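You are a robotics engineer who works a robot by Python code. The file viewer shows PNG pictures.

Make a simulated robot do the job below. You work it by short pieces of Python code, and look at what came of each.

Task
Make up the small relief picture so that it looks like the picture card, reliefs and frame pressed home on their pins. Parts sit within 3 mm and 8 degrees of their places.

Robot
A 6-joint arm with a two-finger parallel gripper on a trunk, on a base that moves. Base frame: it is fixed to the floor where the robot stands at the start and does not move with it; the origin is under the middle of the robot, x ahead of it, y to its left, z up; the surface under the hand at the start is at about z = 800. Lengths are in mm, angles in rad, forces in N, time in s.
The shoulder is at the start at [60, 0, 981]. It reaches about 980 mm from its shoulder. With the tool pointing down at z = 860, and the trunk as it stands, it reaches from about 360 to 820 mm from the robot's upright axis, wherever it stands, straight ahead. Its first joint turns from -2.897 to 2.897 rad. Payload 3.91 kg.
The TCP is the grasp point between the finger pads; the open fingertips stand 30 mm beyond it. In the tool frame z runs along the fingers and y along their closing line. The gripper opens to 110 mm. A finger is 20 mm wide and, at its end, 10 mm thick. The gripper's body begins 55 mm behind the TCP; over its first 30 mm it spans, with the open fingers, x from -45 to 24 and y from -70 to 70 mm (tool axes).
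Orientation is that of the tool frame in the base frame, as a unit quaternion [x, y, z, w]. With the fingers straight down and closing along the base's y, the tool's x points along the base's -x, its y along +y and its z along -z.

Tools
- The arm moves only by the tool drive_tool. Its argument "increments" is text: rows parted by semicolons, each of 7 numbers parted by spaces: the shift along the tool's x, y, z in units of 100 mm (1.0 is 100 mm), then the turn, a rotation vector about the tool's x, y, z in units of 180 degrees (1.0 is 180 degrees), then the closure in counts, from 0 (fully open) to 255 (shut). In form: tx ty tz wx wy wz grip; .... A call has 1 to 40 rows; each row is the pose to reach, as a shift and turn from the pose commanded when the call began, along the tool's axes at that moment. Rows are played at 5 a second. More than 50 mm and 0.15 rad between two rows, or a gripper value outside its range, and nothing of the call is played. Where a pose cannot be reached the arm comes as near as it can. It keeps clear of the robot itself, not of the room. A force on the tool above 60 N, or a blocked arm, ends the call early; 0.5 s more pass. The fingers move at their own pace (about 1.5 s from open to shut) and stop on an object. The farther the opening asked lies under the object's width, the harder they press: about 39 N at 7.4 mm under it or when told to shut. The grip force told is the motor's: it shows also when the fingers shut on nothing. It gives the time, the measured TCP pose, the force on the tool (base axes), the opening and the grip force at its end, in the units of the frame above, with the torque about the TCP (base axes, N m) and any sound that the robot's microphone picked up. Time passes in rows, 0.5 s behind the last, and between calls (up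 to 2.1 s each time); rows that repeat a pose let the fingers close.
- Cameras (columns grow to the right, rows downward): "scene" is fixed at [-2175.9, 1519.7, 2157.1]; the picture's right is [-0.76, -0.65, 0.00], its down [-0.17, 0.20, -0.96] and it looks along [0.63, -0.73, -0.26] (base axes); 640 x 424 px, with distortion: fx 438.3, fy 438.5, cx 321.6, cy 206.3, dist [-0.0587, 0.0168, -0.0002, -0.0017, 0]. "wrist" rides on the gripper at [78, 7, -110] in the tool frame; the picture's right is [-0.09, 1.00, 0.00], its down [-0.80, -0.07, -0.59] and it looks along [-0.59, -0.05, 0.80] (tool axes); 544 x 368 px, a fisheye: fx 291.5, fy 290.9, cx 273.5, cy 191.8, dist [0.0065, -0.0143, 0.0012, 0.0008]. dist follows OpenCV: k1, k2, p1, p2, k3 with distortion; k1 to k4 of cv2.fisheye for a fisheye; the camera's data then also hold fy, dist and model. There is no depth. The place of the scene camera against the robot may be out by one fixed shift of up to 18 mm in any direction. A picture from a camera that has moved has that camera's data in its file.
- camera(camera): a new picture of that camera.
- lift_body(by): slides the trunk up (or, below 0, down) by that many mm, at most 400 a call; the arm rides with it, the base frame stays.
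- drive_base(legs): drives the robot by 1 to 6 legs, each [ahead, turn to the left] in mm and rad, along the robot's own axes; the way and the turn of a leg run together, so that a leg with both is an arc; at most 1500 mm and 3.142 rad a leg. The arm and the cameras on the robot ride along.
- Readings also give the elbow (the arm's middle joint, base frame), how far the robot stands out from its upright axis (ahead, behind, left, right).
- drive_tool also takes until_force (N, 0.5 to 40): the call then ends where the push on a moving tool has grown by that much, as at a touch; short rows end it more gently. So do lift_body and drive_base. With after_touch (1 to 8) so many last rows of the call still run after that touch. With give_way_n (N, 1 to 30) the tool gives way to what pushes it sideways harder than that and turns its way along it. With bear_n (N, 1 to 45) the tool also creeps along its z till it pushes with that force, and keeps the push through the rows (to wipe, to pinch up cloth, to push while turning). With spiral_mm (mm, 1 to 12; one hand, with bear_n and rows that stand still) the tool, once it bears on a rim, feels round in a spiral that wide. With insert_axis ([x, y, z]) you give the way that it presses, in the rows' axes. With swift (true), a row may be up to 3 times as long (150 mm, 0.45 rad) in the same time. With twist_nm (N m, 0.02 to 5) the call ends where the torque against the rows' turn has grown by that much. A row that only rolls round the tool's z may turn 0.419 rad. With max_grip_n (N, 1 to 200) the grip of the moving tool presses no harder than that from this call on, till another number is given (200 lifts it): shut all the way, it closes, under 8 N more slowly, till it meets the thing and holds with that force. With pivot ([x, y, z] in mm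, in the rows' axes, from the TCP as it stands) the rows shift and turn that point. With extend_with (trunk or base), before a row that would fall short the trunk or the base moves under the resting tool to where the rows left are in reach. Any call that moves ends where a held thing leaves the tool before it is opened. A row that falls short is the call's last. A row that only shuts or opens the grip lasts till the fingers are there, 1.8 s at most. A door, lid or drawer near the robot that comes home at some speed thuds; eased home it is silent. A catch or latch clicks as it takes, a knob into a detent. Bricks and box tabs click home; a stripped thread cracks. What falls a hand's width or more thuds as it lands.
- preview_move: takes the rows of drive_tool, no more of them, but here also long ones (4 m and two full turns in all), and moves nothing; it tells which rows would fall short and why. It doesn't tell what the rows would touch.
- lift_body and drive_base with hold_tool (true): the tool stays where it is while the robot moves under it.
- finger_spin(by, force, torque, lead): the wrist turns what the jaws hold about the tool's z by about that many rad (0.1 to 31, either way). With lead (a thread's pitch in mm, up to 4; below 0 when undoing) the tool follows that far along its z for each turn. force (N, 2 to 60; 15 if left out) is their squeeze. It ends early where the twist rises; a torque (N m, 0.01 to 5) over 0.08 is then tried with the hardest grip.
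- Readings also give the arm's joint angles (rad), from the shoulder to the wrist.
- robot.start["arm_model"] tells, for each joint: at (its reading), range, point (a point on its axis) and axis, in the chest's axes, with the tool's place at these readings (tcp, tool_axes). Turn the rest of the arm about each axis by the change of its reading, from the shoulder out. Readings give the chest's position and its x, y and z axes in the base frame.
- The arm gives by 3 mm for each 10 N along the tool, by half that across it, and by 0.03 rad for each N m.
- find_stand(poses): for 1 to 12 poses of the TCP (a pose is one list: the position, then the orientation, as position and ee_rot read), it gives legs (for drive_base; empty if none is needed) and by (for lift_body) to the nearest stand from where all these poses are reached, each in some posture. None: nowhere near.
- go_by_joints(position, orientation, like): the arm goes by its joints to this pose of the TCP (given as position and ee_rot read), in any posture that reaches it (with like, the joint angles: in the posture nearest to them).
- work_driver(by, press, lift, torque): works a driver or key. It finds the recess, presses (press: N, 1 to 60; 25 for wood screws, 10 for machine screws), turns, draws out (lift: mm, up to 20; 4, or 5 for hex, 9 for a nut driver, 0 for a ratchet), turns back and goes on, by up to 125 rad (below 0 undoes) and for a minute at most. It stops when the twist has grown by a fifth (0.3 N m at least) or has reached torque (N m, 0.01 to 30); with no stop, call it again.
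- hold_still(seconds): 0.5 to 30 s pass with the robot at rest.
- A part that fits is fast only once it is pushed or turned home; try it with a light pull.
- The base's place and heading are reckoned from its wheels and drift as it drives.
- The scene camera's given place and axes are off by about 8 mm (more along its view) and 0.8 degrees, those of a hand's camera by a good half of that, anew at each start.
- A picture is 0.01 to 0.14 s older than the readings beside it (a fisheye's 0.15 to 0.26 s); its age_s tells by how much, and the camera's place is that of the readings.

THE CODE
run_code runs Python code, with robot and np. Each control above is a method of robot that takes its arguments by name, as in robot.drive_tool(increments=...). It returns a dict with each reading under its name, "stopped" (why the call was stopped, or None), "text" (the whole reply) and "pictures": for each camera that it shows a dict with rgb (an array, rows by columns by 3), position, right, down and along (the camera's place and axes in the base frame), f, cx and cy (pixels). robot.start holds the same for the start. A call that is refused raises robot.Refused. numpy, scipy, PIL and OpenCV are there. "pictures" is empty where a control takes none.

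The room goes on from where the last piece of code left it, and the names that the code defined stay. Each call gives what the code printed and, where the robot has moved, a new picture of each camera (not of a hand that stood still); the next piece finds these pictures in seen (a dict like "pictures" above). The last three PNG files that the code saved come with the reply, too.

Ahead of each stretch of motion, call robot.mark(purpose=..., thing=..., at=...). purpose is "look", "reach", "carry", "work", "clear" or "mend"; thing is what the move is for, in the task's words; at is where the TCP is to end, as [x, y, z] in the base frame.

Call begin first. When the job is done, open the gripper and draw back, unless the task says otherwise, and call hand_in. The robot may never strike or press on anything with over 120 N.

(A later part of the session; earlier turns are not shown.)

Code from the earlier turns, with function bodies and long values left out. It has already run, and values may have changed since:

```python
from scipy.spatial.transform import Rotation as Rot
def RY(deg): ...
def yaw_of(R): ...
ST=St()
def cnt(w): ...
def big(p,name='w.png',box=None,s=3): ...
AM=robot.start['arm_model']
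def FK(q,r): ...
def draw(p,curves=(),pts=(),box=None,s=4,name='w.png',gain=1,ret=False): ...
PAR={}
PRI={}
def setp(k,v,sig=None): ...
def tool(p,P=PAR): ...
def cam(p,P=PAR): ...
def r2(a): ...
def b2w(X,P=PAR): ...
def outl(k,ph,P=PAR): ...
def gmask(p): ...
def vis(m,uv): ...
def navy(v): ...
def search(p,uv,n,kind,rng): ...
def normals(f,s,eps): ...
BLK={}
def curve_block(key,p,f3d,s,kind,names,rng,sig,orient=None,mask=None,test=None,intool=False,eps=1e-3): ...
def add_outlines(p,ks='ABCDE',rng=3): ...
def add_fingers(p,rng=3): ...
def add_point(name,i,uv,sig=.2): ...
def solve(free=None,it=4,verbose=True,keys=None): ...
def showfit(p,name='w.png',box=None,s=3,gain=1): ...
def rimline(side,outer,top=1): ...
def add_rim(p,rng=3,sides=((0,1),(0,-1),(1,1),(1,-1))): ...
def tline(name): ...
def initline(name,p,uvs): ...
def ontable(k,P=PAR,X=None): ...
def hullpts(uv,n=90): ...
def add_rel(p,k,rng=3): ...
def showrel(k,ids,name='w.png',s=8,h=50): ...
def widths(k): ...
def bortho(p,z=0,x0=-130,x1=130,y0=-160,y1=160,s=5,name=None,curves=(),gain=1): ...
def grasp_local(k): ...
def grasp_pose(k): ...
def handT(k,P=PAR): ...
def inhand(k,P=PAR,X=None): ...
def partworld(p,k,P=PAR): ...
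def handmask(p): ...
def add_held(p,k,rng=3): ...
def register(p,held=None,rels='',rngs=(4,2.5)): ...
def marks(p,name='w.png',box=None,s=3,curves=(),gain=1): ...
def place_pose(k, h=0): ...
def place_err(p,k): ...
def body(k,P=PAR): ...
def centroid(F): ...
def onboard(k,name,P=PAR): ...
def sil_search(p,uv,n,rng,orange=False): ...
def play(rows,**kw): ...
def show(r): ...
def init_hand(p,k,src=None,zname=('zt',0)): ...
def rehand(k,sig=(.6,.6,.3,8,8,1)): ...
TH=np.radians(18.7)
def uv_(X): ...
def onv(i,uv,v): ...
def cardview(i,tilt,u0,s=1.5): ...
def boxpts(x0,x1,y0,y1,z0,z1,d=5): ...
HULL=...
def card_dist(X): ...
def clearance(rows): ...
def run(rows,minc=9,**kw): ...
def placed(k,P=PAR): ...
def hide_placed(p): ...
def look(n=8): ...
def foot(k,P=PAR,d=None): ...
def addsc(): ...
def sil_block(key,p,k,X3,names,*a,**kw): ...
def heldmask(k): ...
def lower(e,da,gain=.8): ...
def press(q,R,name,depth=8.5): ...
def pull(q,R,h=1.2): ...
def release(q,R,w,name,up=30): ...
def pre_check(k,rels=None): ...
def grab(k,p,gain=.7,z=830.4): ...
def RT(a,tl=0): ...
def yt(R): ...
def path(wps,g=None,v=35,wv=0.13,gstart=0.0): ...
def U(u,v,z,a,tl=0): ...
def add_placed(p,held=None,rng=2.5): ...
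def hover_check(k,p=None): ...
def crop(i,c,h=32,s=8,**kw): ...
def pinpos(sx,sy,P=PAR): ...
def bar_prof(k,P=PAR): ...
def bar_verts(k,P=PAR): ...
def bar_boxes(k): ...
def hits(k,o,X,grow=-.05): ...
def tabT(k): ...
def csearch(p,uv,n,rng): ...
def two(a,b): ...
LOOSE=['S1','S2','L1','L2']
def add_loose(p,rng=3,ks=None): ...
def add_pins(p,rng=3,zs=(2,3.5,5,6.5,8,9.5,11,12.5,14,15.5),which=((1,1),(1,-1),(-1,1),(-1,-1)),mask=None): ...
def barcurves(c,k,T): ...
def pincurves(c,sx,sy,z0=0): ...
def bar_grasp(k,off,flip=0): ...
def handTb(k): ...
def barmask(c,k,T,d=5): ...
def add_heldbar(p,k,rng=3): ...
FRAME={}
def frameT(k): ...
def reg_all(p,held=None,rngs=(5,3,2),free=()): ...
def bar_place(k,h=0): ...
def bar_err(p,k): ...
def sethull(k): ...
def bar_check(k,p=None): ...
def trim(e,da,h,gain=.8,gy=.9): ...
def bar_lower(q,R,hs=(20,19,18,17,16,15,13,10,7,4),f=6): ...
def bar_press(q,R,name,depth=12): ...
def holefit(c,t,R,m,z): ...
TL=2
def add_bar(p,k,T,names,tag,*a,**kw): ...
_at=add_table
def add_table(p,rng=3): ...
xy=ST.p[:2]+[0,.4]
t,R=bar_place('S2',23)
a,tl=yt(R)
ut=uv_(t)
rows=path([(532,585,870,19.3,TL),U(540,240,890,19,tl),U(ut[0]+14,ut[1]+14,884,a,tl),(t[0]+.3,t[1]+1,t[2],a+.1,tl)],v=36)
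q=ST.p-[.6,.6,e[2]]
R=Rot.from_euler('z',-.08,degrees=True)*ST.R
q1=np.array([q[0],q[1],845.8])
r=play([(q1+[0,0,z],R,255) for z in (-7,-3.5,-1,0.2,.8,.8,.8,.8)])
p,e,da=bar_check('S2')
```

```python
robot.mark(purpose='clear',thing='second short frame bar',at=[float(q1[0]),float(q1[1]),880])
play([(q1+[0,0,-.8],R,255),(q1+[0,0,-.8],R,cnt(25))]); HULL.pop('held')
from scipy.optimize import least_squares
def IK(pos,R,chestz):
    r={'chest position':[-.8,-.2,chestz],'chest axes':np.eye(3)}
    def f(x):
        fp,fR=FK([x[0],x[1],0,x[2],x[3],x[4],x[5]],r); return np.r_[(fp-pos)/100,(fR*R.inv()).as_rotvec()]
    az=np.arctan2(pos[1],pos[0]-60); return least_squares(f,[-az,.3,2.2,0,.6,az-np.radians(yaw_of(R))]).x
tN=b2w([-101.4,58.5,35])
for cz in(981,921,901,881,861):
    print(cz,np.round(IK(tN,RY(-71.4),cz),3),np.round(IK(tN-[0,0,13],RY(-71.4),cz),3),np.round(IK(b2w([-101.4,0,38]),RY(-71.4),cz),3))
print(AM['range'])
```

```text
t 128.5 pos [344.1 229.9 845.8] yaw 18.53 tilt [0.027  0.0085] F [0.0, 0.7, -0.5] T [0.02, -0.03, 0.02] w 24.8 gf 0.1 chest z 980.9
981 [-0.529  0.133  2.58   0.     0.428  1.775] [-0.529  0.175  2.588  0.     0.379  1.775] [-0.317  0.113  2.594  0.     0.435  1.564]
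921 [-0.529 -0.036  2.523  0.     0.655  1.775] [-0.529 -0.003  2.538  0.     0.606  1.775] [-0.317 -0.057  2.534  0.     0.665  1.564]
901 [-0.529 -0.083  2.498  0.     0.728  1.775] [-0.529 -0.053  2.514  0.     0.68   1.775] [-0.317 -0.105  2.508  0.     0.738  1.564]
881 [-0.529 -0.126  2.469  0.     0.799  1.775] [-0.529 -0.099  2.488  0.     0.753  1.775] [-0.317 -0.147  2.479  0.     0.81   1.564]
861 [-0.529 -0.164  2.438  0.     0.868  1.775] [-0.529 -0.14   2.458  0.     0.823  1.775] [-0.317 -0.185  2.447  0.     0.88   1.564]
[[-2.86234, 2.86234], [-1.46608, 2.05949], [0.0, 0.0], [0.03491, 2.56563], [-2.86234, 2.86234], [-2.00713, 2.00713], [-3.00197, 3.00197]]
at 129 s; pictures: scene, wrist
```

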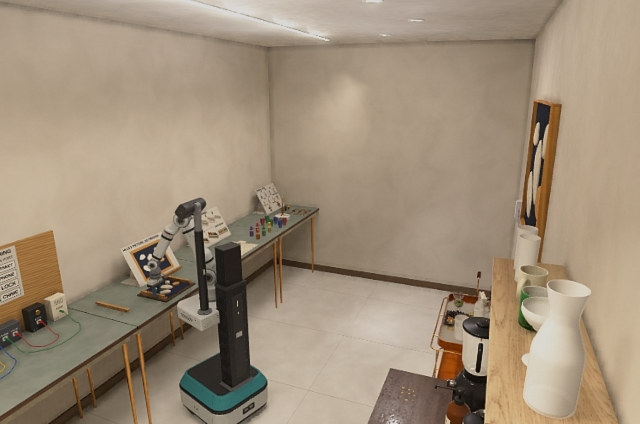

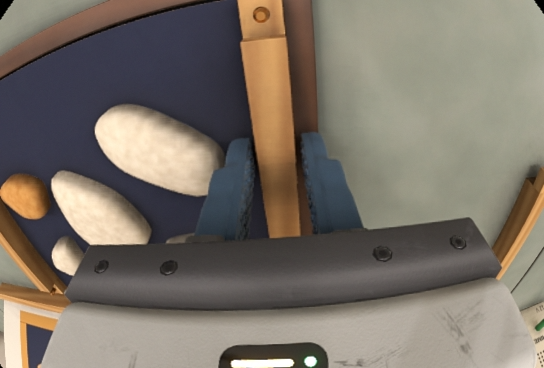

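```python
g,a=bar_grasp('L2',-59); print(g,a)
robot.mark(purpose='reach',thing='first long frame bar',at=[float(g[0]),float(g[1]),835])
rows=path([(q1[0],q1[1]+1,878,18.6,1.2),U(430,170,945,a)],g=cnt(36),gstart=.4,v=36); rows.append(rows[-1]); run(rows)
p=look(); reg_all(p,free=['fS1','fS2'])
def height_check(p,k):
    setp('z'+k,[0,0],[5,20]); T0=frameT(k)
    def T(P): t,R=T0(P); return t+[0,0,P['z'+k][0]],R*Rot.from_euler('y',P['z'+k][1]*1e-3)
    h=p.pop('hide'); hide_placed(p); keep={key:BLK.pop(key) for key in list(BLK) if key[0]==p['id'] and key[1]=='f'+k}
    add_bar(p,k,T,['f'+k,'z'+k,'board'],'z',2.5,occ=[(j,frameT(j)) for j in FRAME if j!=k])
    if k[0]=='S': [BLK.pop((p['id'],'z'+k,sg),None) for sg in(-1,1)]
    if (p['id'],'z'+k) in BLK: solve(['z'+k],verbose=['z'+k])
    [BLK.pop(key) for key in list(BLK) if key[1]=='z'+k]; BLK.update(keep); p['hide']=h
for k in('S1','S2'): height_check(p,k)
print(PAR['fS1'],PAR['fS2']); big(p,'a.png',box=(0,0,330,260),s=5)
rows=path([(g[0],g[1]+.3,966,a)],v=36); run(rows)
r=robot.lift_body(by=-100); ST.last=r; show(r); ST.p=ST.p+[0,0,-100]; print(r['text'])
p=look(); PRI['c%d'%p['id']]=(np.zeros(6),np.array([.5,.5,1.5,1.5,1.5,1.5])); reg_all(p,free=['tL2']); t,Rr=tool(p); print(t,yt(Rr),ST.p,bar_grasp('L2',-59)); marks(p)
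```

```text
[376.71582041 473.01453075] 18.71393279199774
7 rows {'body': 213.8, 'upper': 229.4, 'cam': 311.6, 'wrist': 248.4, 'fing': 214.1}
t 130.2 pos [352.4 300.3 945.2] yaw 18.42 tilt [ 0.0043 -0.0013] F [0.0, -0.6, 0.7] T [0.02, 0.02, 0.01] w 35.9 gf 0.1 chest z 980.9
pic 51
[None, {'L1': (29, [0, 0]), 'L2': (61, [16, 0])}, {'S1': (39, [0, 14]), 'S2': (46, [0, 0])}, [40, 0], [32, 33, 13, 0, 0], [0, 0, 0, 0], [120, 117, 88, 62, 69]]
median |r| 0.088 n 39 step 0.000
  zS1 [-0.08 -0.86] +- [0.3  5.16]
median |r| 0.101 n 53 step 0.000
  zS2 [-0.02 -3.46] +- [0.43 8.35]
[0.08795092 0.45529518 2.11877076] [ 0.00035701  0.23191996 -1.69083873]
7 rows {'body': 241.2, 'upper': 255.2, 'cam': 344.3, 'wrist': 275.9, 'fing': 250.6}
t 131.9 pos [377.9 473.2 966.7] yaw 18.42 tilt [ 0.0023 -0.0017] F [0.6, 0.5, 0.2] T [0.01, 0.0, 0.03] w 35.9 gf 0.1 chest z 980.9
t 133.7 pos [377.5 472.5 866.6] yaw 18.42 tilt [0.0039 0.0006] F [-0.5, -0.5, -0.3] T [0.02, -0.01, 0.0] w 35.9 gf 0.0 chest z 882.0
time: 133.7
position: [377.5, 472.5, 866.6]
ee_rot: [-0.16, 0.987, 0.0, 0.002]
wrist_force: [-0.5, -0.5, -0.3]
wrist_torque: [0.02, -0.01, 0.0]
width: 35.9
grip_force: 0.0
joint angles: [-0.981, 0.503, 0.0, 1.562, -0.003, 1.073, 0.66]
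elbow: [186.1, 188.2, 1211.6]
trunk travel left (down, up): [-306.0, 304.0]
robot x, y, heading: [-2.2, -3.0, 0.002]
stands out: [432.0, 260.0, 534.0, 263.0]
chest position: [-0.2, 0.3, 882.0]
chest axes: [[1.0, 0.0, -0.0001], [0.0, 1.0, -0.0002], [0.0001, 0.0002, 1.0]]
pic 52
[None, {'L1': (0, [0, 0]), 'L2': (56, [16, 0])}, {'S1': (0, [0, 0]), 'S2': (35, [0, 15])}, [25, 0], [13, 3, 0, 0, 0, 0], [0, 0, 0, 0], [0, 0, 0, 0, 0]]
[377.93813688 473.54154699 867.18526389] (np.float64(18.462124098462642), np.float64(0.24052609456671295)) [376.71582041 473.31453075 866.        ] (array([376.6851912 , 472.98716832]), np.float64(18.717003837132264))
at 134 s; pictures: scene, wrist, a.png, w.png
```

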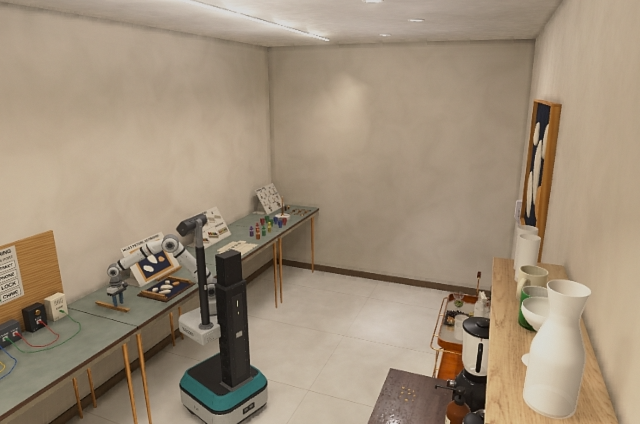

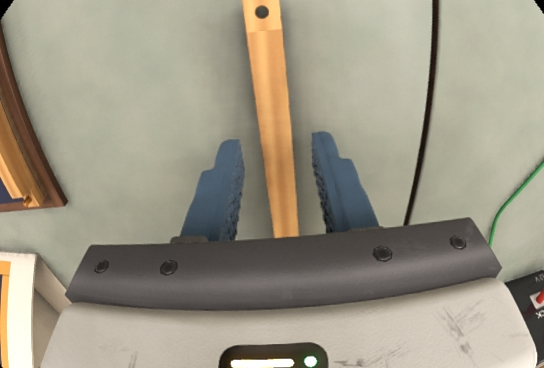

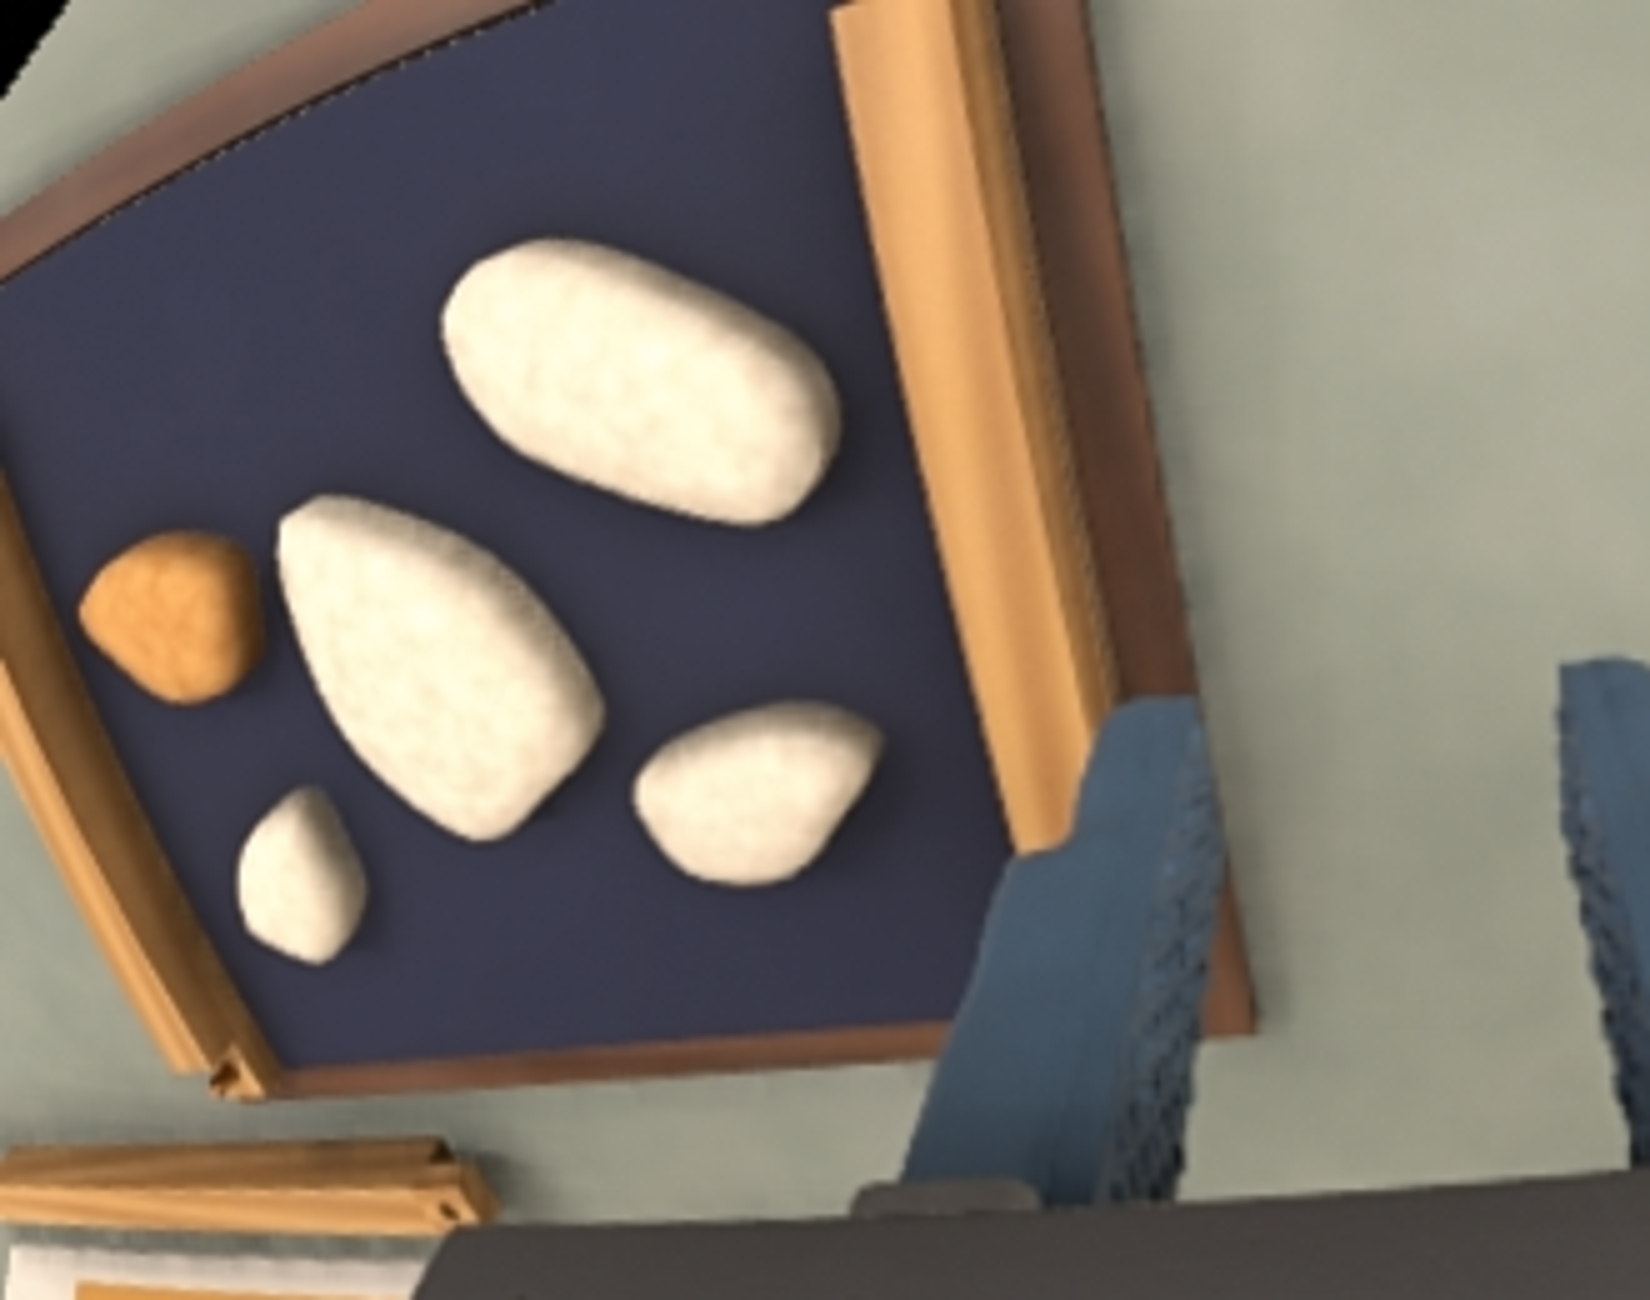

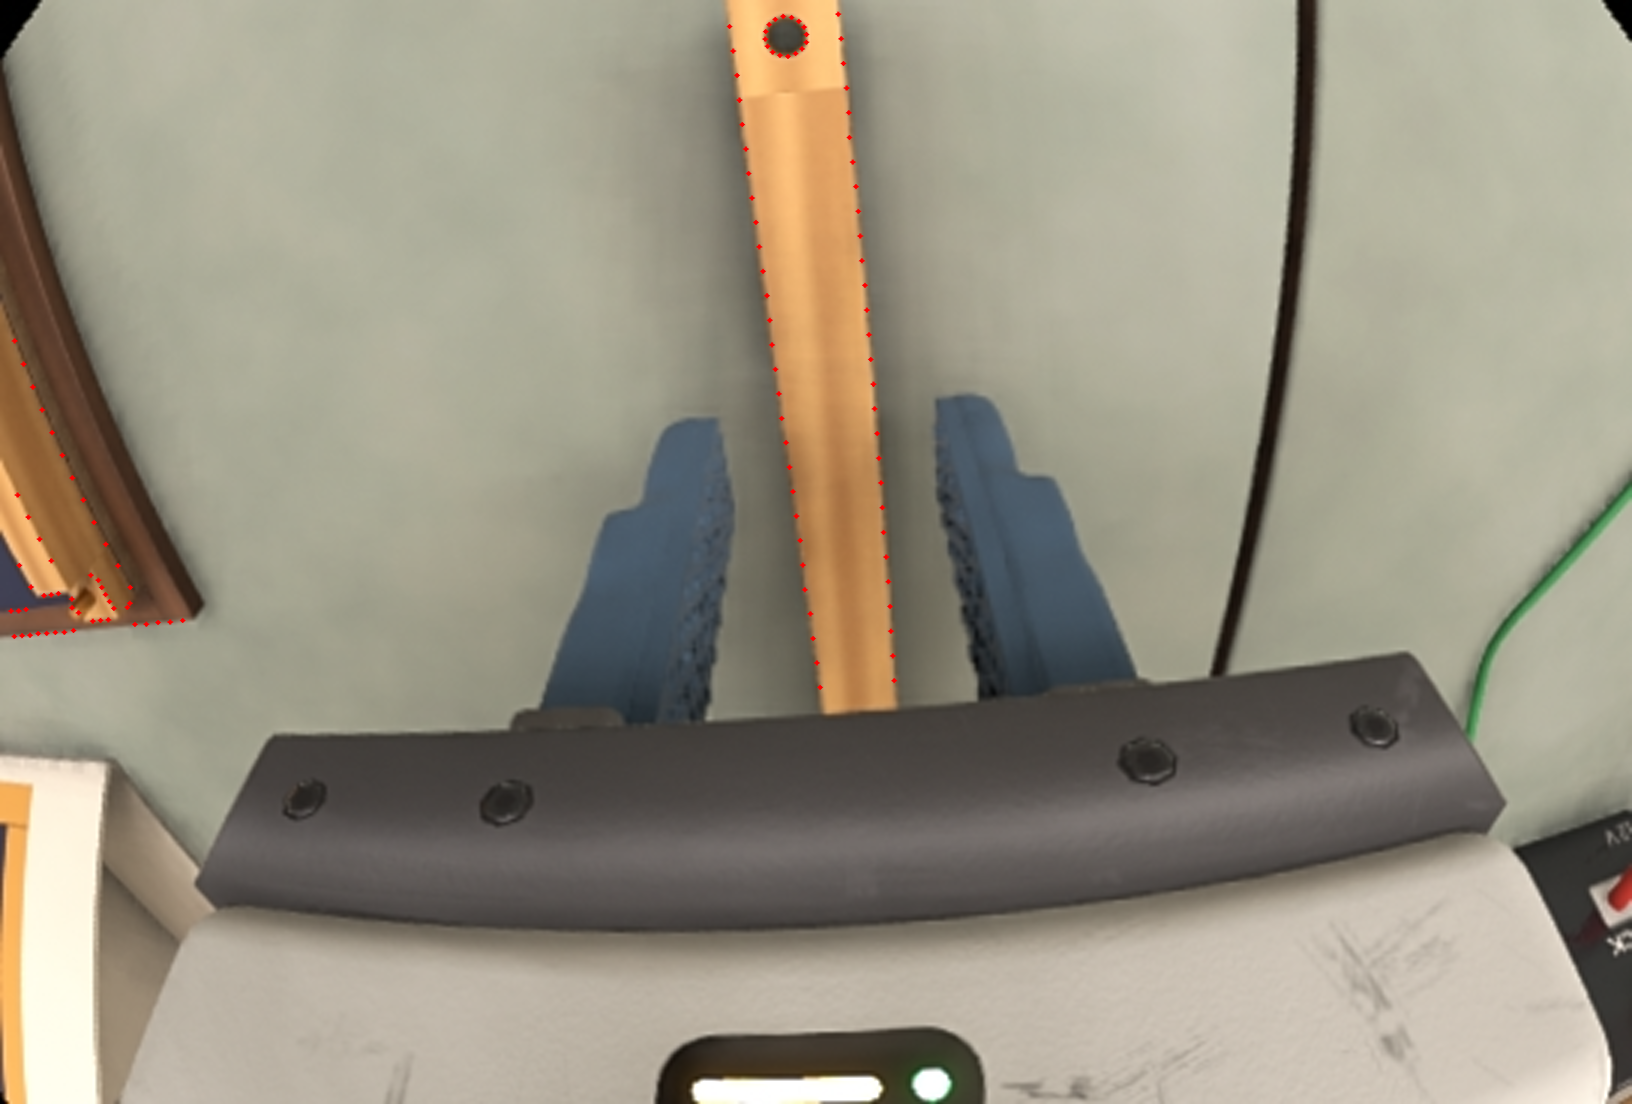

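```python
xy=ST.p[:2]+[-1.0,-.45]; a=18.85
rows=path([(*xy,846,a),(*xy,832.7,a)],v=12); rows.append((rows[-1][0],rows[-1][1],255)); run(rows,max_grip_n=34)
assert 16<ST.last['width']<19
p=look(); LOOSE.remove('L2'); init_hand(p,'L2'); reg_all(p,'L2'); solve(['c%d'%p['id'],'hL2']); print(tool(p)[0]); pg=p
FRAME['L2']=((-1,1),(-1,-1)); setp('fL2',[0,0,0],[.3,.3,3]); sethull('L2')
t,R=bar_place('L2',19); a,tl=yt(R); print(t,a,tl)
robot.mark(purpose='carry',thing='first long frame bar',at=[float(t[0]),float(t[1]),float(t[2]-19)])
ut=uv_(t)
rows=path([U(505,322,872,14),U(415,195,894,-26),U(ut[0]+2,ut[1]+14,888,a+1,tl),(t[0]-1,t[1],872,a,tl),(t[0]-1,t[1],t[2]-.8,a,tl)],v=34,wv=.12); rows.append(rows[-1]); run(rows)
h0=PAR['hL2'].copy(); rehand('L2',(.5,.3,.3,4,15,.3))
p,e,da=bar_check('L2'); marks(p)
draw(p,pincurves(cam(p),-1,1,17),box=(220,0,320,60),s=12,name='a.png',gain=1.3)
```

```text
6 rows {'body': 257.8, 'upper': 264.3, 'cam': 343.1, 'wrist': 285.2, 'fing': 280.3}
t 136.7 pos [376.6 473.4 831.7] yaw 18.64 tilt [ 0.0043 -0.0013] F [-0.4, -0.2, 0.6] T [0.01, 0.02, 0.01] w 17.2 gf 33.0 chest z 882.0
pic 53
[(33, [16, 0]), {'L1': (0, [0, 0])}, {'S1': (0, [0, 0]), 'S2': (15, [0, 15])}, [16, 0], [5, 0, 0, 0, 0, 0], [0, 0, 0, 0], [0, 0, 0, 0, 0]]
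median |r| 0.121 n 72 step 0.000
  c53 [ 0.02 -0.16  0.3  -0.46 -0.29 -0.12] +- [0.4  0.4  0.31 1.33 1.43 1.33]
  hL2 [ 58.7   -0.12 -32.67   1.78   1.44  -0.16] +- [0.1  0.22 0.34 4.16 3.42 0.1 ]
[376.92398639 473.06619038 832.17616675]
[299.33443735 140.72587837 863.31036619] -71.28941658283534 0.08277565670969243
17 rows {'body': 239.3, 'upper': 253.2, 'cam': 301.0, 'wrist': 277.0, 'fing': 244.1, 'held': 93.9}
t 140.4 pos [299.4 140.6 862.7] yaw -71.20 tilt [-0.0023 -0.0033] F [0.5, -0.6, -0.4] T [0.05, -0.01, -0.02] w 17.0 gf 33.2 chest z 882.0
pic 54
held residual 0.10 0.26; held residual -0.07 0.36; [(33, [16, 0]), {'L1': (26, [16, 0])}, {'S1': (0, [0, 0]), 'S2': (42, [0, 0])}, [0, 4], [17, 16, 13, 0, 0, 0], [0, 0, 0, 0], [105, 73, 120, 0, 0]]
[ 58.59   0.07 -32.64   1.25   6.53  -0.04]
hole errs [-0.65 -0.98 18.83] [-0.04 -0.77 17.8 ] at tcp [-0.49 -0.92 18.55] yaw 0.14 | cmd [298.33 140.73 862.51] -71.29 est [298.87 139.73 862.53] corr [-0.2 -0.7 -0.  -1.3 -0.7 -1.5]
at 140 s; pictures: scene, wrist, w.png, a.png
```

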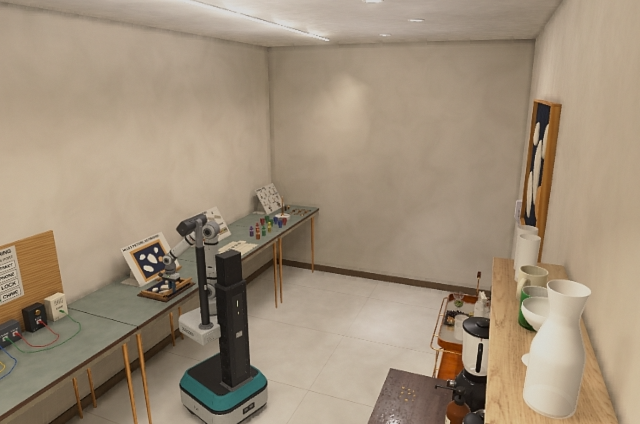

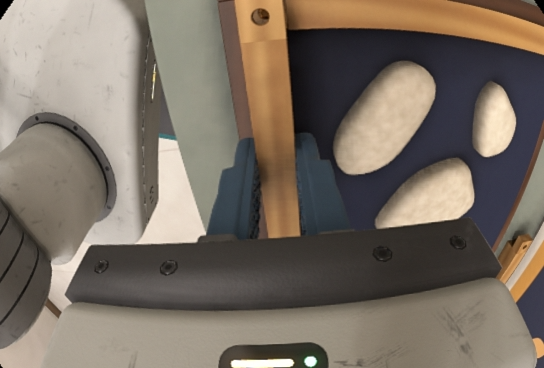

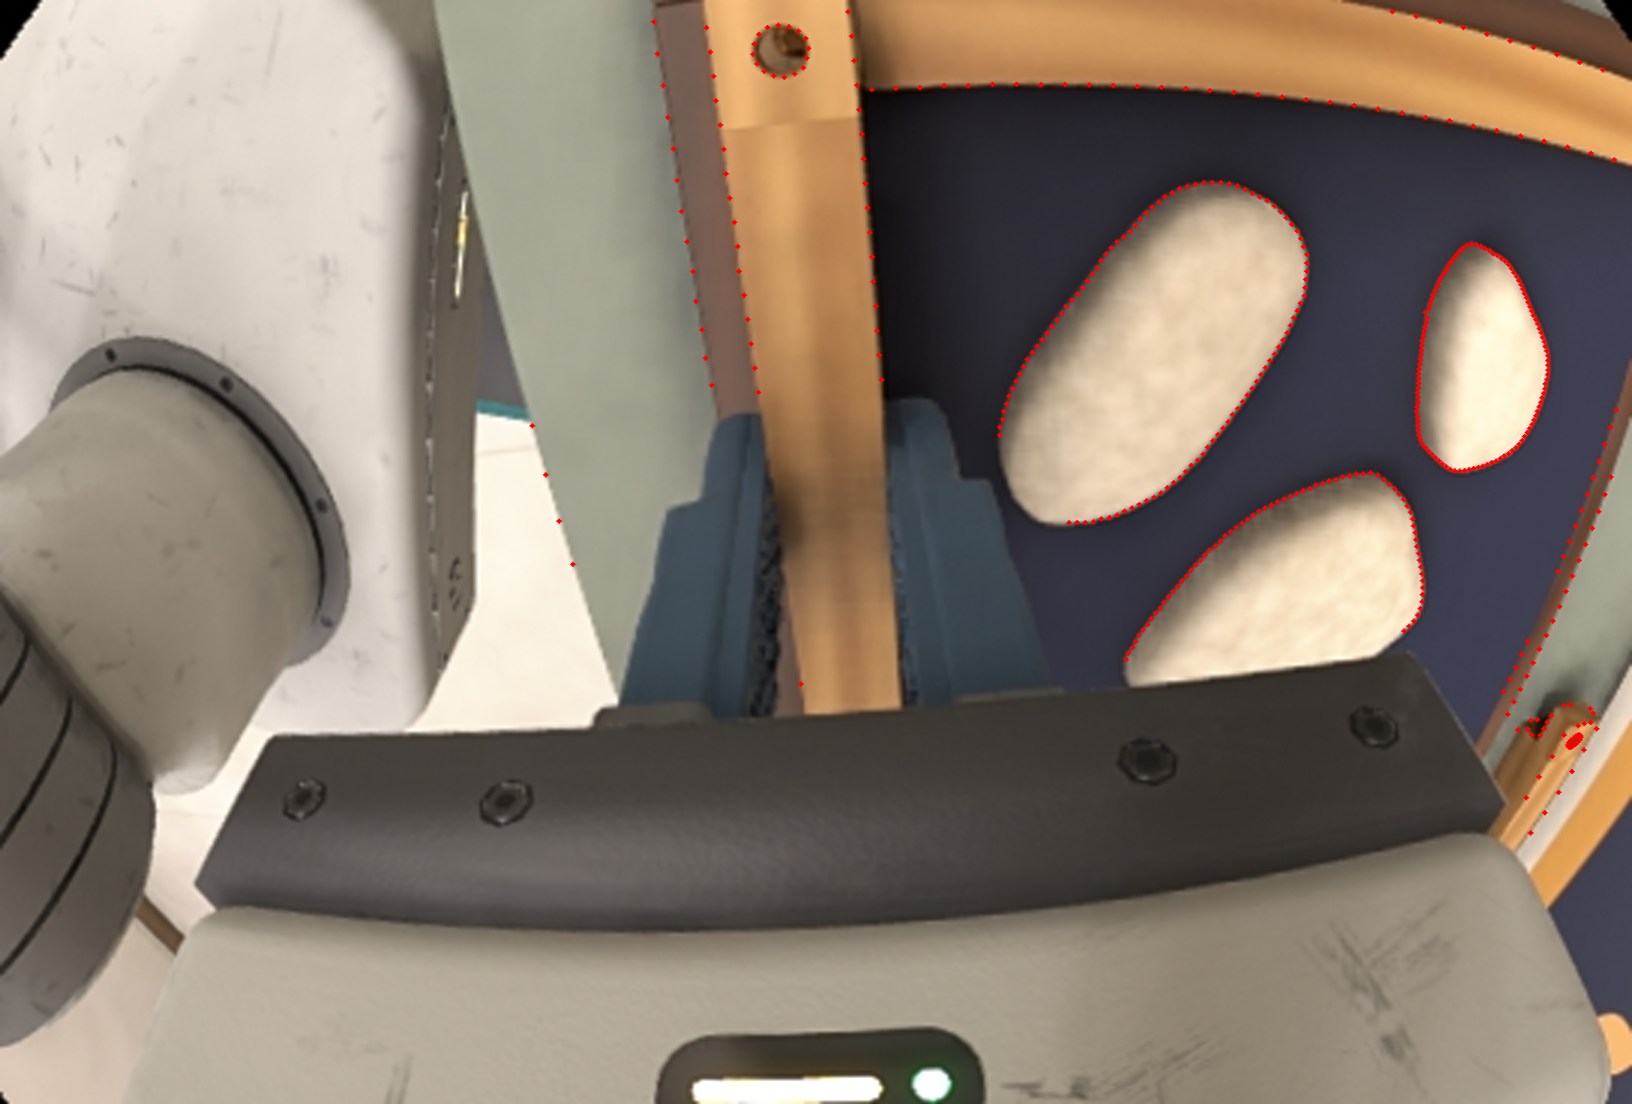

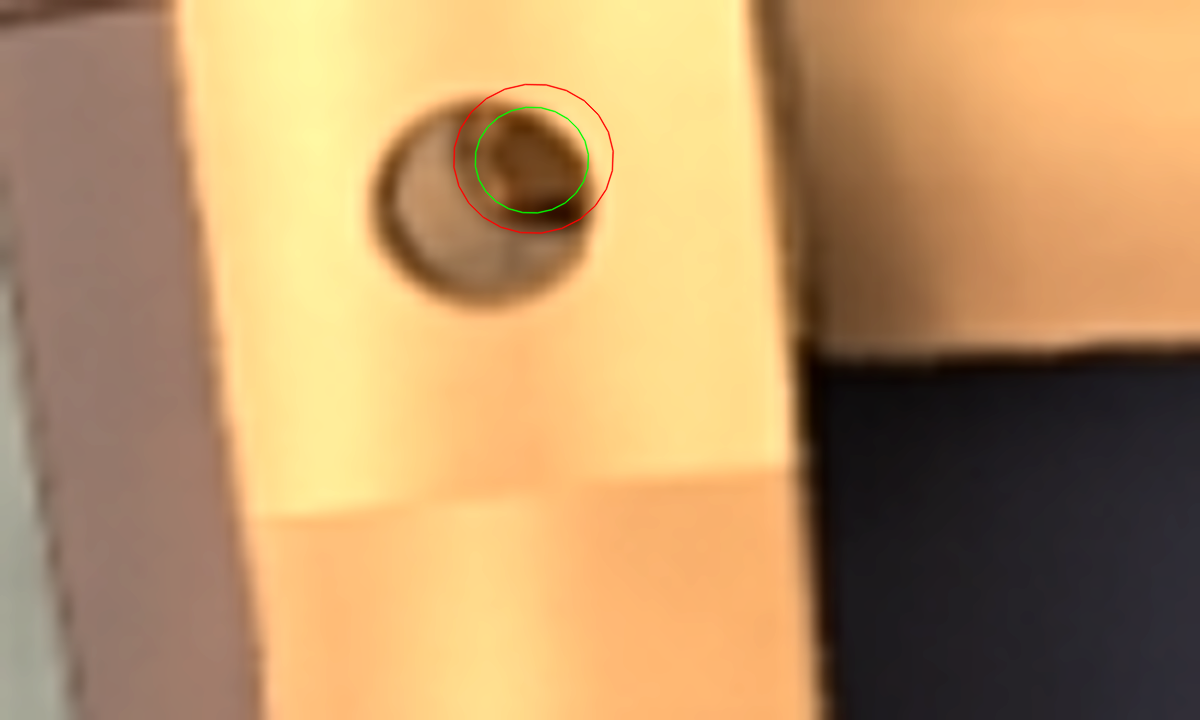

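```python
def bar_pose(k,du,dv,hn,hf):
    L=PAR['pins'][1]; th,Rh=handT(k); t,Rw=frameT(k)({**PAR,'f'+k:np.zeros(3)})
    ref=np.array([-L,0,8.]); X=t+Rw.apply(ref)+[*(r2(TH)@[du,dv]),hn]
    Rw=Rw*Rot.from_euler('y',-(hf-hn)/2/L); R=Rw*Rh.inv(); return X-Rw.apply(ref)-R.apply(th),R
def offs(p):
    t,R=tool(p); return p['cmd'][0]-t,(p['cmd'][1]*R.inv()).as_rotvec()
def bar_rows(k,o,specs): 
    out=[]
    for s in specs:
        t,R=bar_pose(k,*s); out.append((t+o[0],Rot.from_rotvec(o[1])*R,255))
    return out
def uverr(p,k):
    X,Rw=partworld(p,k); L=PAR['pins'][1]; print('uv errs',[np.round(uv_(X+Rw.apply([sg*L,0,8])-b2w([*pinpos(*s),8])),2) for sg,s in zip((-1,1),FRAME[k])])
o1=offs(p); print(o1)
r=play(bar_rows('L2',o1,[(-.4,-.2,16,17),(-.35,-.1,13.5,16.5),(-.35,-.1,12,15.5),(-.35,-.1,12,15.5)]))
p,e,da=bar_check('L2'); uverr(p,'L2'); o2=offs(p); print(o2)
draw(p,pincurves(cam(p),-1,1,17),box=(220,0,320,60),s=12,name='a.png',gain=1.3)
```

```text
(array([-0.53208472,  0.99727214, -0.01998969]), array([ 0.00217032, -0.0029416 , -0.00040536]))
t 141.2 pos [299.2 143.7 858.6] yaw -71.61 tilt [ 0.0067 -0.0147] F [0.0, -0.7, -0.9] T [0.05, 0.01, 0.0] w 17.0 gf 33.0 chest z 882.0
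pic 55
held residual -0.07 0.20; held residual -0.04 0.20; [(33, [16, 0]), {'L1': (21, [16, 0])}, {'S1': (0, [0, 0]), 'S2': (42, [0, 0])}, [0, 4], [17, 17, 13, 0, 0, 0], [0, 0, 0, 0], [104, 70, 120, 0, 0]]
[ 58.58   0.13 -32.63   1.19   7.07  -0.01]
hole errs [ 0.1   0.8  13.69] [-0.54  0.59 15.49] at tcp [-0.07  0.74 14.19] yaw -0.15 | cmd [298.31 141.86 856.91] -71.44 est [298.96 141.66 858.12] corr [-0.3 -0.8 -0.4 -0.5 -0.4 -0.6]
uv errs [array([ 0.33,  0.78, 13.69]), array([-0.35,  0.79, 15.49])]
(array([-0.65386271,  0.19027818, -1.20856512]), array([-0.0047146 , -0.00144441,  0.00265971]))
at 141 s; pictures: scene, wrist, a.png
```

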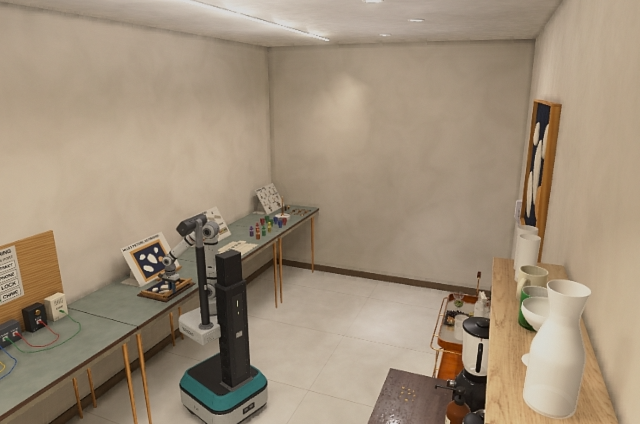

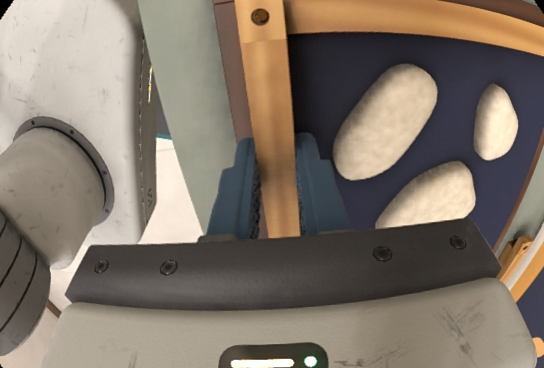

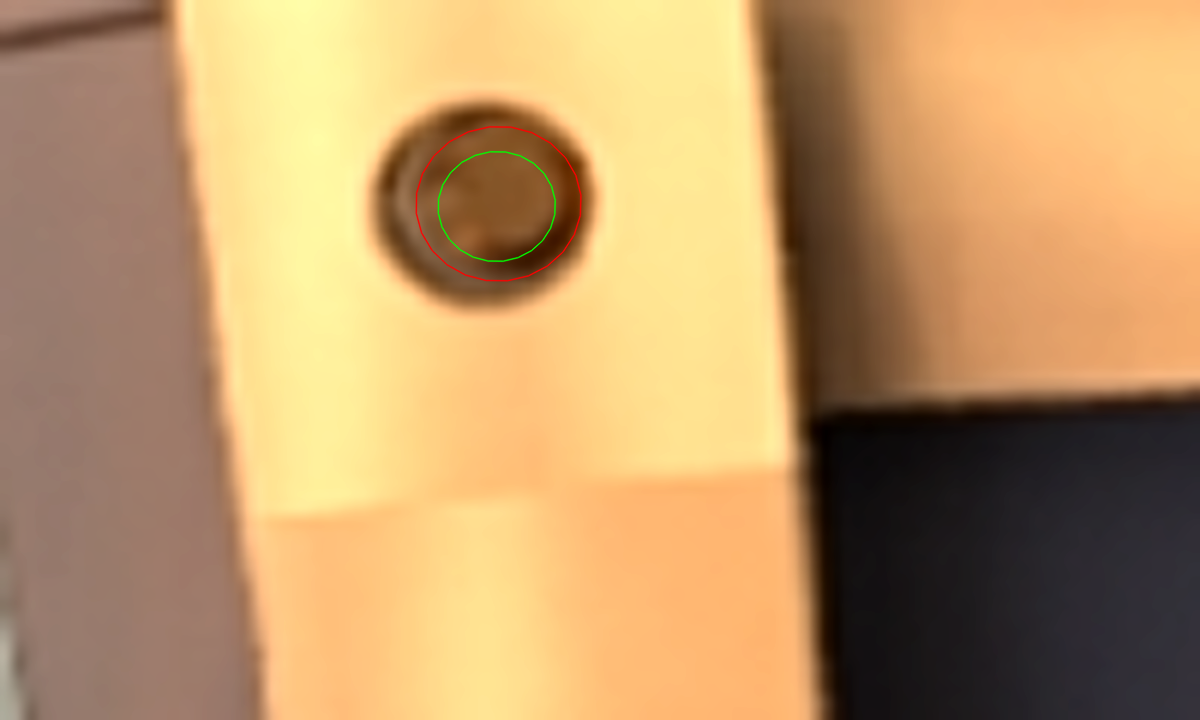

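```python
o=(.35*o1[0]+.65*o2[0],.35*o1[1]+.65*o2[1])
specs=[(-.4,-.1,h,h+3) for h in(11.5,10.5,9.5,8.5,7.5,6.5,5.5)]+[(-.2,0,4.5,7),(-.1,0,3.5,5),(0,0,2.8,3.2)]
r=play(bar_rows('L2',o,specs),until_force=4); rehand('L2',(.5,.3,.3,4,15,.3))
p,e,da=bar_check('L2'); uverr(p,'L2'); o3=offs(p); print(o3)
draw(p,pincurves(cam(p),-1,1,17),box=(220,0,320,60),s=12,name='a.png',gain=1.3)
```

```text
t 143.6 pos [298.7 140.4 849.7] yaw -71.77 tilt [ 0.0089 -0.0287] F [0.0, 0.7, -0.5] T [0.03, 0.02, 0.06] w 17.0 gf 33.0 chest z 881.9
    {'stopped in row 9': "the force on the tool changed by as much as was asked; the commanded pose now lies on the row's line, as far along as the tool got"}
pic 56
held residual 0.01 0.21; held residual -0.02 0.17; [(33, [16, 0]), {'L1': (25, [16, 0])}, {'S1': (0, [0, 0]), 'S2': (39, [0, 0])}, [0, 4], [15, 14, 12, 0, 0, 0], [0, 0, 0, 0], [103, 64, 120, 0, 0]]
[ 58.59   0.19 -32.61   1.08   6.97   0.03]
hole errs [ 0.23 -0.31  4.04] [-0.9  -0.62 10.  ] at tcp [-0.08 -0.4   5.67] yaw -0.25 | cmd [298.21 141.44 849.6 ] -71.35 est [298.78 141.02 849.58] corr [ 0.5  0.5  0.3 -0.8 -1.5  1.1]
uv errs [array([ 0.09, -0.19,  4.04]), array([-1.08, -0.11, 10.  ])]
(array([-0.57193584,  0.415765  ,  0.02068257]), array([0.01294481, 0.00653678, 0.00675179]))
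at 144 s; pictures: scene, wrist, a.png
```

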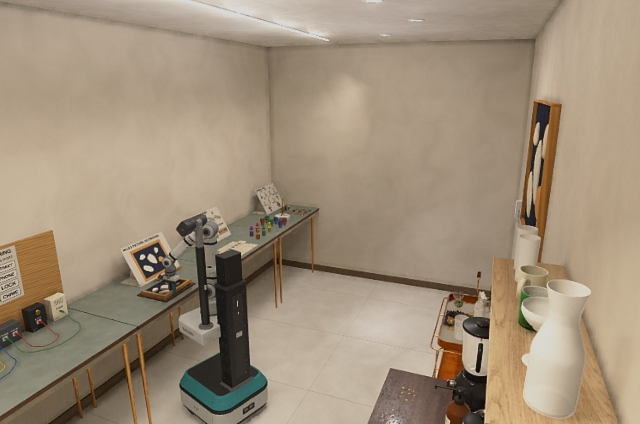

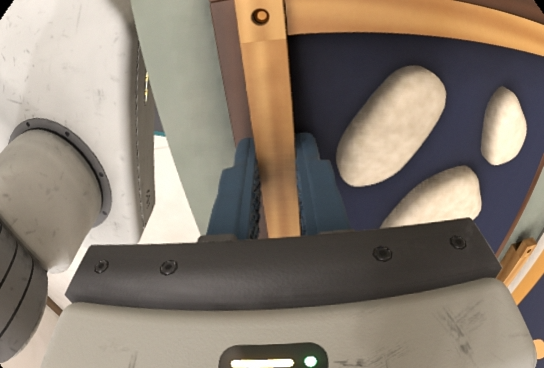

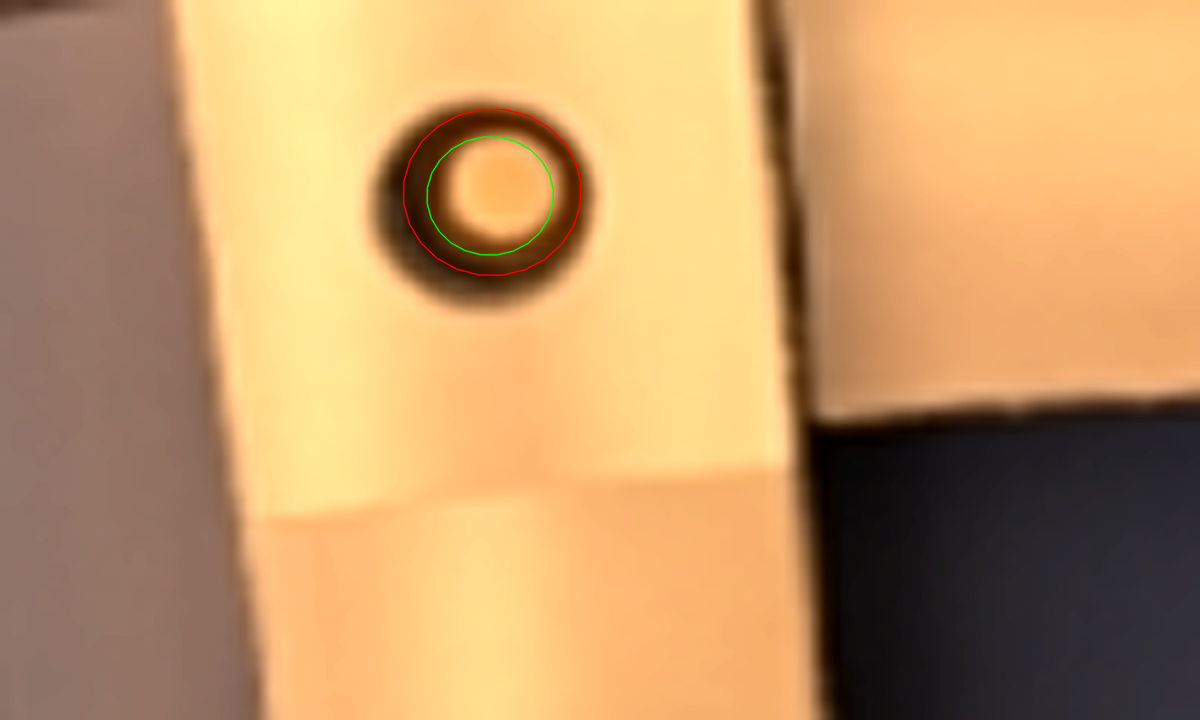

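```python
ST.p,ST.R=tool(p); o=(np.zeros(3),np.zeros(3))
specs=[(.15,.6,4,10),(0,.6,4,9),(0,.6,3.8,8),(0,.6,3.6,6.8),(0,.5,3.3,5.5),(0,.5,3,4.5),(0,.5,3,4.5),(0,.5,3,4.5)]
r=play(bar_rows('L2',o,specs)); rehand('L2',(.5,.3,.3,4,15,.3))
p,e,da=bar_check('L2'); uverr(p,'L2'); o3=offs(p); print(o3)
draw(p,pincurves(cam(p),-1,1,17),box=(220,0,320,60),s=12,name='a.png',gain=1.3)
```

```text
t 145.2 pos [300.  141.  847.9] yaw -71.20 tilt [-0.0014 -0.0088] F [-1.4, -1.1, -0.3] T [0.02, 0.03, -0.02] w 17.0 gf 32.2 chest z 882.0
    {'mean force': [0.24, -0.8, -0.41]}
pic 57
held residual -0.15 0.20; held residual -0.02 0.15; [(33, [16, 0]), {'L1': (24, [16, 0])}, {'S1': (0, [0, 0]), 'S2': (42, [0, 0])}, [0, 4], [14, 13, 12, 0, 0, 0], [0, 0, 0, 0], [100, 59, 120, 0, 0]]
[ 58.58   0.17 -32.6    1.22   6.25  -0.01]
hole errs [-0.22  0.55  3.94] [0.6  0.83 4.52] at tcp [0.   0.63 4.09] yaw 0.19 | cmd [298.98 141.35 847.33] -71.48 est [299.3  141.45 848.05] corr [-0.3  0.1 -0.3 -1.3  0.8 -0.5]
uv errs [array([0.  , 0.61, 3.94]), array([0.87, 0.61, 4.52])]
(array([-0.31332474, -0.09864045, -0.71279418]), array([-0.00263749, -0.00552324, -0.00392931]))
at 145 s; pictures: scene, wrist, a.png
```

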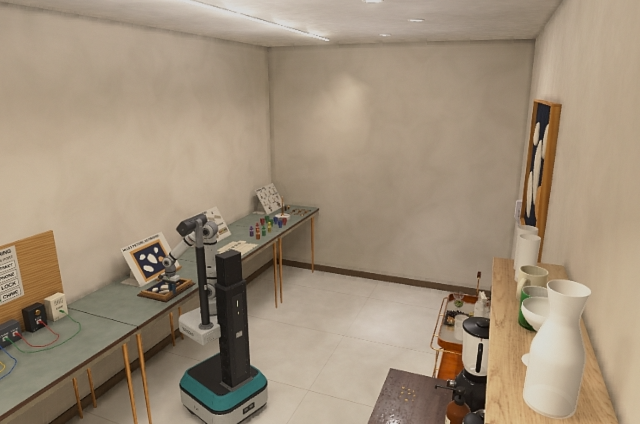

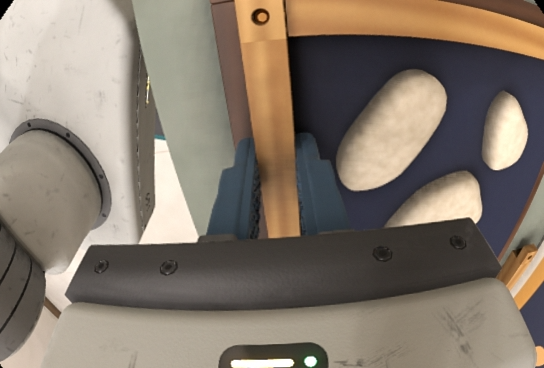

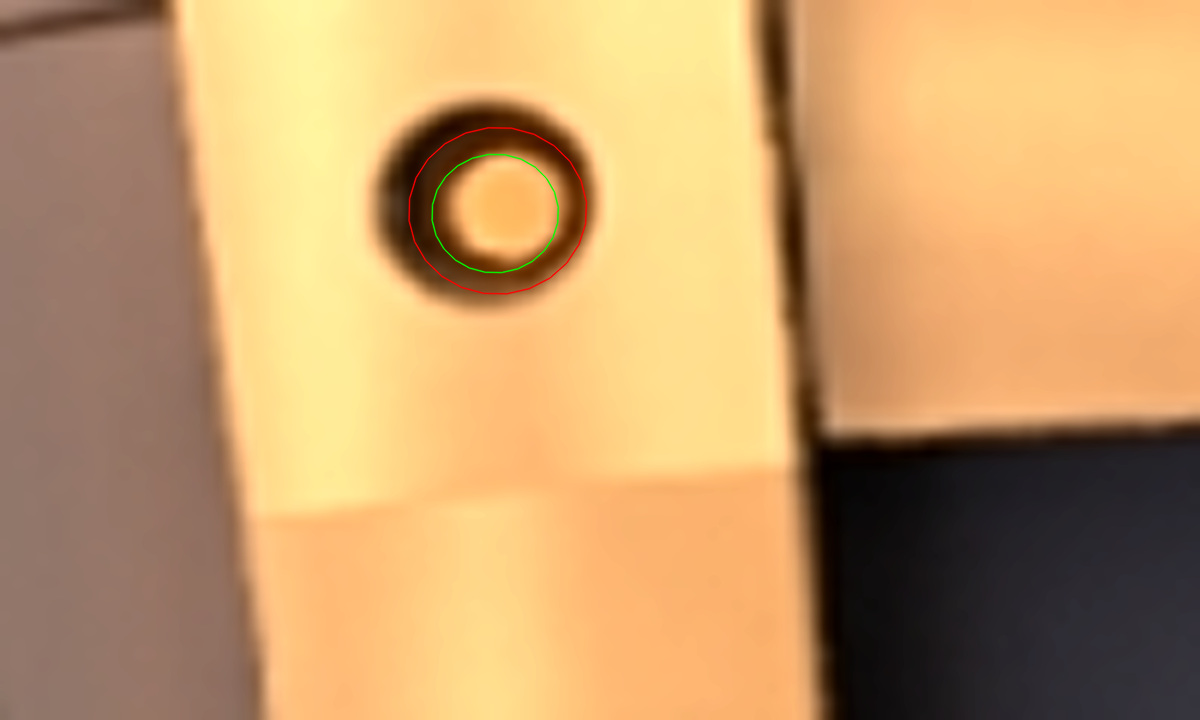

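```python
t,Rb=bar_pose('L2',0.1,.3,0,0); q=t+o3[0]*[1,1,0]; R=Rot.from_rotvec(o3[1]*.6)*Rb
r=bar_press(q,R,'first long frame bar',11.5); print(r['text']); rehand('L2',(.5,.3,.7,4,8,.3)); p,e,da=bar_check('L2'); uverr(p,'L2'); PRI['c%d'%p['id']]=(np.zeros(6),np.array([2,2,2,4,4,4.]))
draw(p,pincurves(cam(p),-1,1,17),box=(220,0,320,60),s=12,name='a.png',gain=1.3)
```

```text
t 147.3 pos [299.3 140.9 843.4] yaw -71.29 tilt [0.004  0.0021] F [-1.2, -3.5, 31.0] T [-0.15, 0.1, -0.03] w 16.9 gf 33.1 chest z 881.2
    {'mean force': [-0.42, -4.42, 30.69], 'heard': 'snap'}
time: 147.3
position: [299.3, 140.9, 843.4]
ee_rot: [0.583, 0.813, 0.002, 0.001]
wrist_force: [-1.2, -3.5, 31.0]
mean force: [-0.42, -4.42, 30.69]
wrist_torque: [-0.15, 0.1, -0.03]
width: 16.9
grip_force: 33.1
joint angles: [-0.534, -0.117, 0.0, 2.475, 0.0, 0.782, 1.778]
elbow: [49.8, -3.6, 1282.7]
joints allow a turn about the tool's z of: [1.222, -4.712]
trunk travel left (down, up): [-307.0, 303.0]
robot x, y, heading: [-2.2, -3.0, 0.002]
stands out: [360.0, 260.0, 265.0, 263.0]
chest position: [-0.7, -0.0, 881.2]
chest axes: [[1.0, 0.0, 0.0012], [0.0, 1.0, 0.0008], [-0.0012, -0.0008, 1.0]]
heard: snap
pic 58
held residual -0.13 0.39; held residual -0.02 0.14; [(33, [16, 0]), {'L1': (24, [16, 0])}, {'S1': (0, [0, 0]), 'S2': (42, [0, 0])}, [0, 4], [14, 14, 12, 0, 0, 0], [0, 0, 0, 0], [99, 54, 120, 0, 0]]
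[ 58.63   0.14 -32.47   1.33   5.19  -0.05]
hole errs [ 0.22  0.42 -0.06] [ 0.7   0.59 -1.62] at tcp [ 0.35  0.47 -0.49] yaw 0.11 | cmd [298.87 140.93 832.45] -71.58 est [299.47 140.96 843.4 ] corr [ 0.5  0.3 -0.3 -1.8  0.7 -0.8]
uv errs [array([ 0.31,  0.28, -0.06]), array([ 0.82,  0.28, -1.62])]
at 147 s; pictures: scene, wrist, a.png
```

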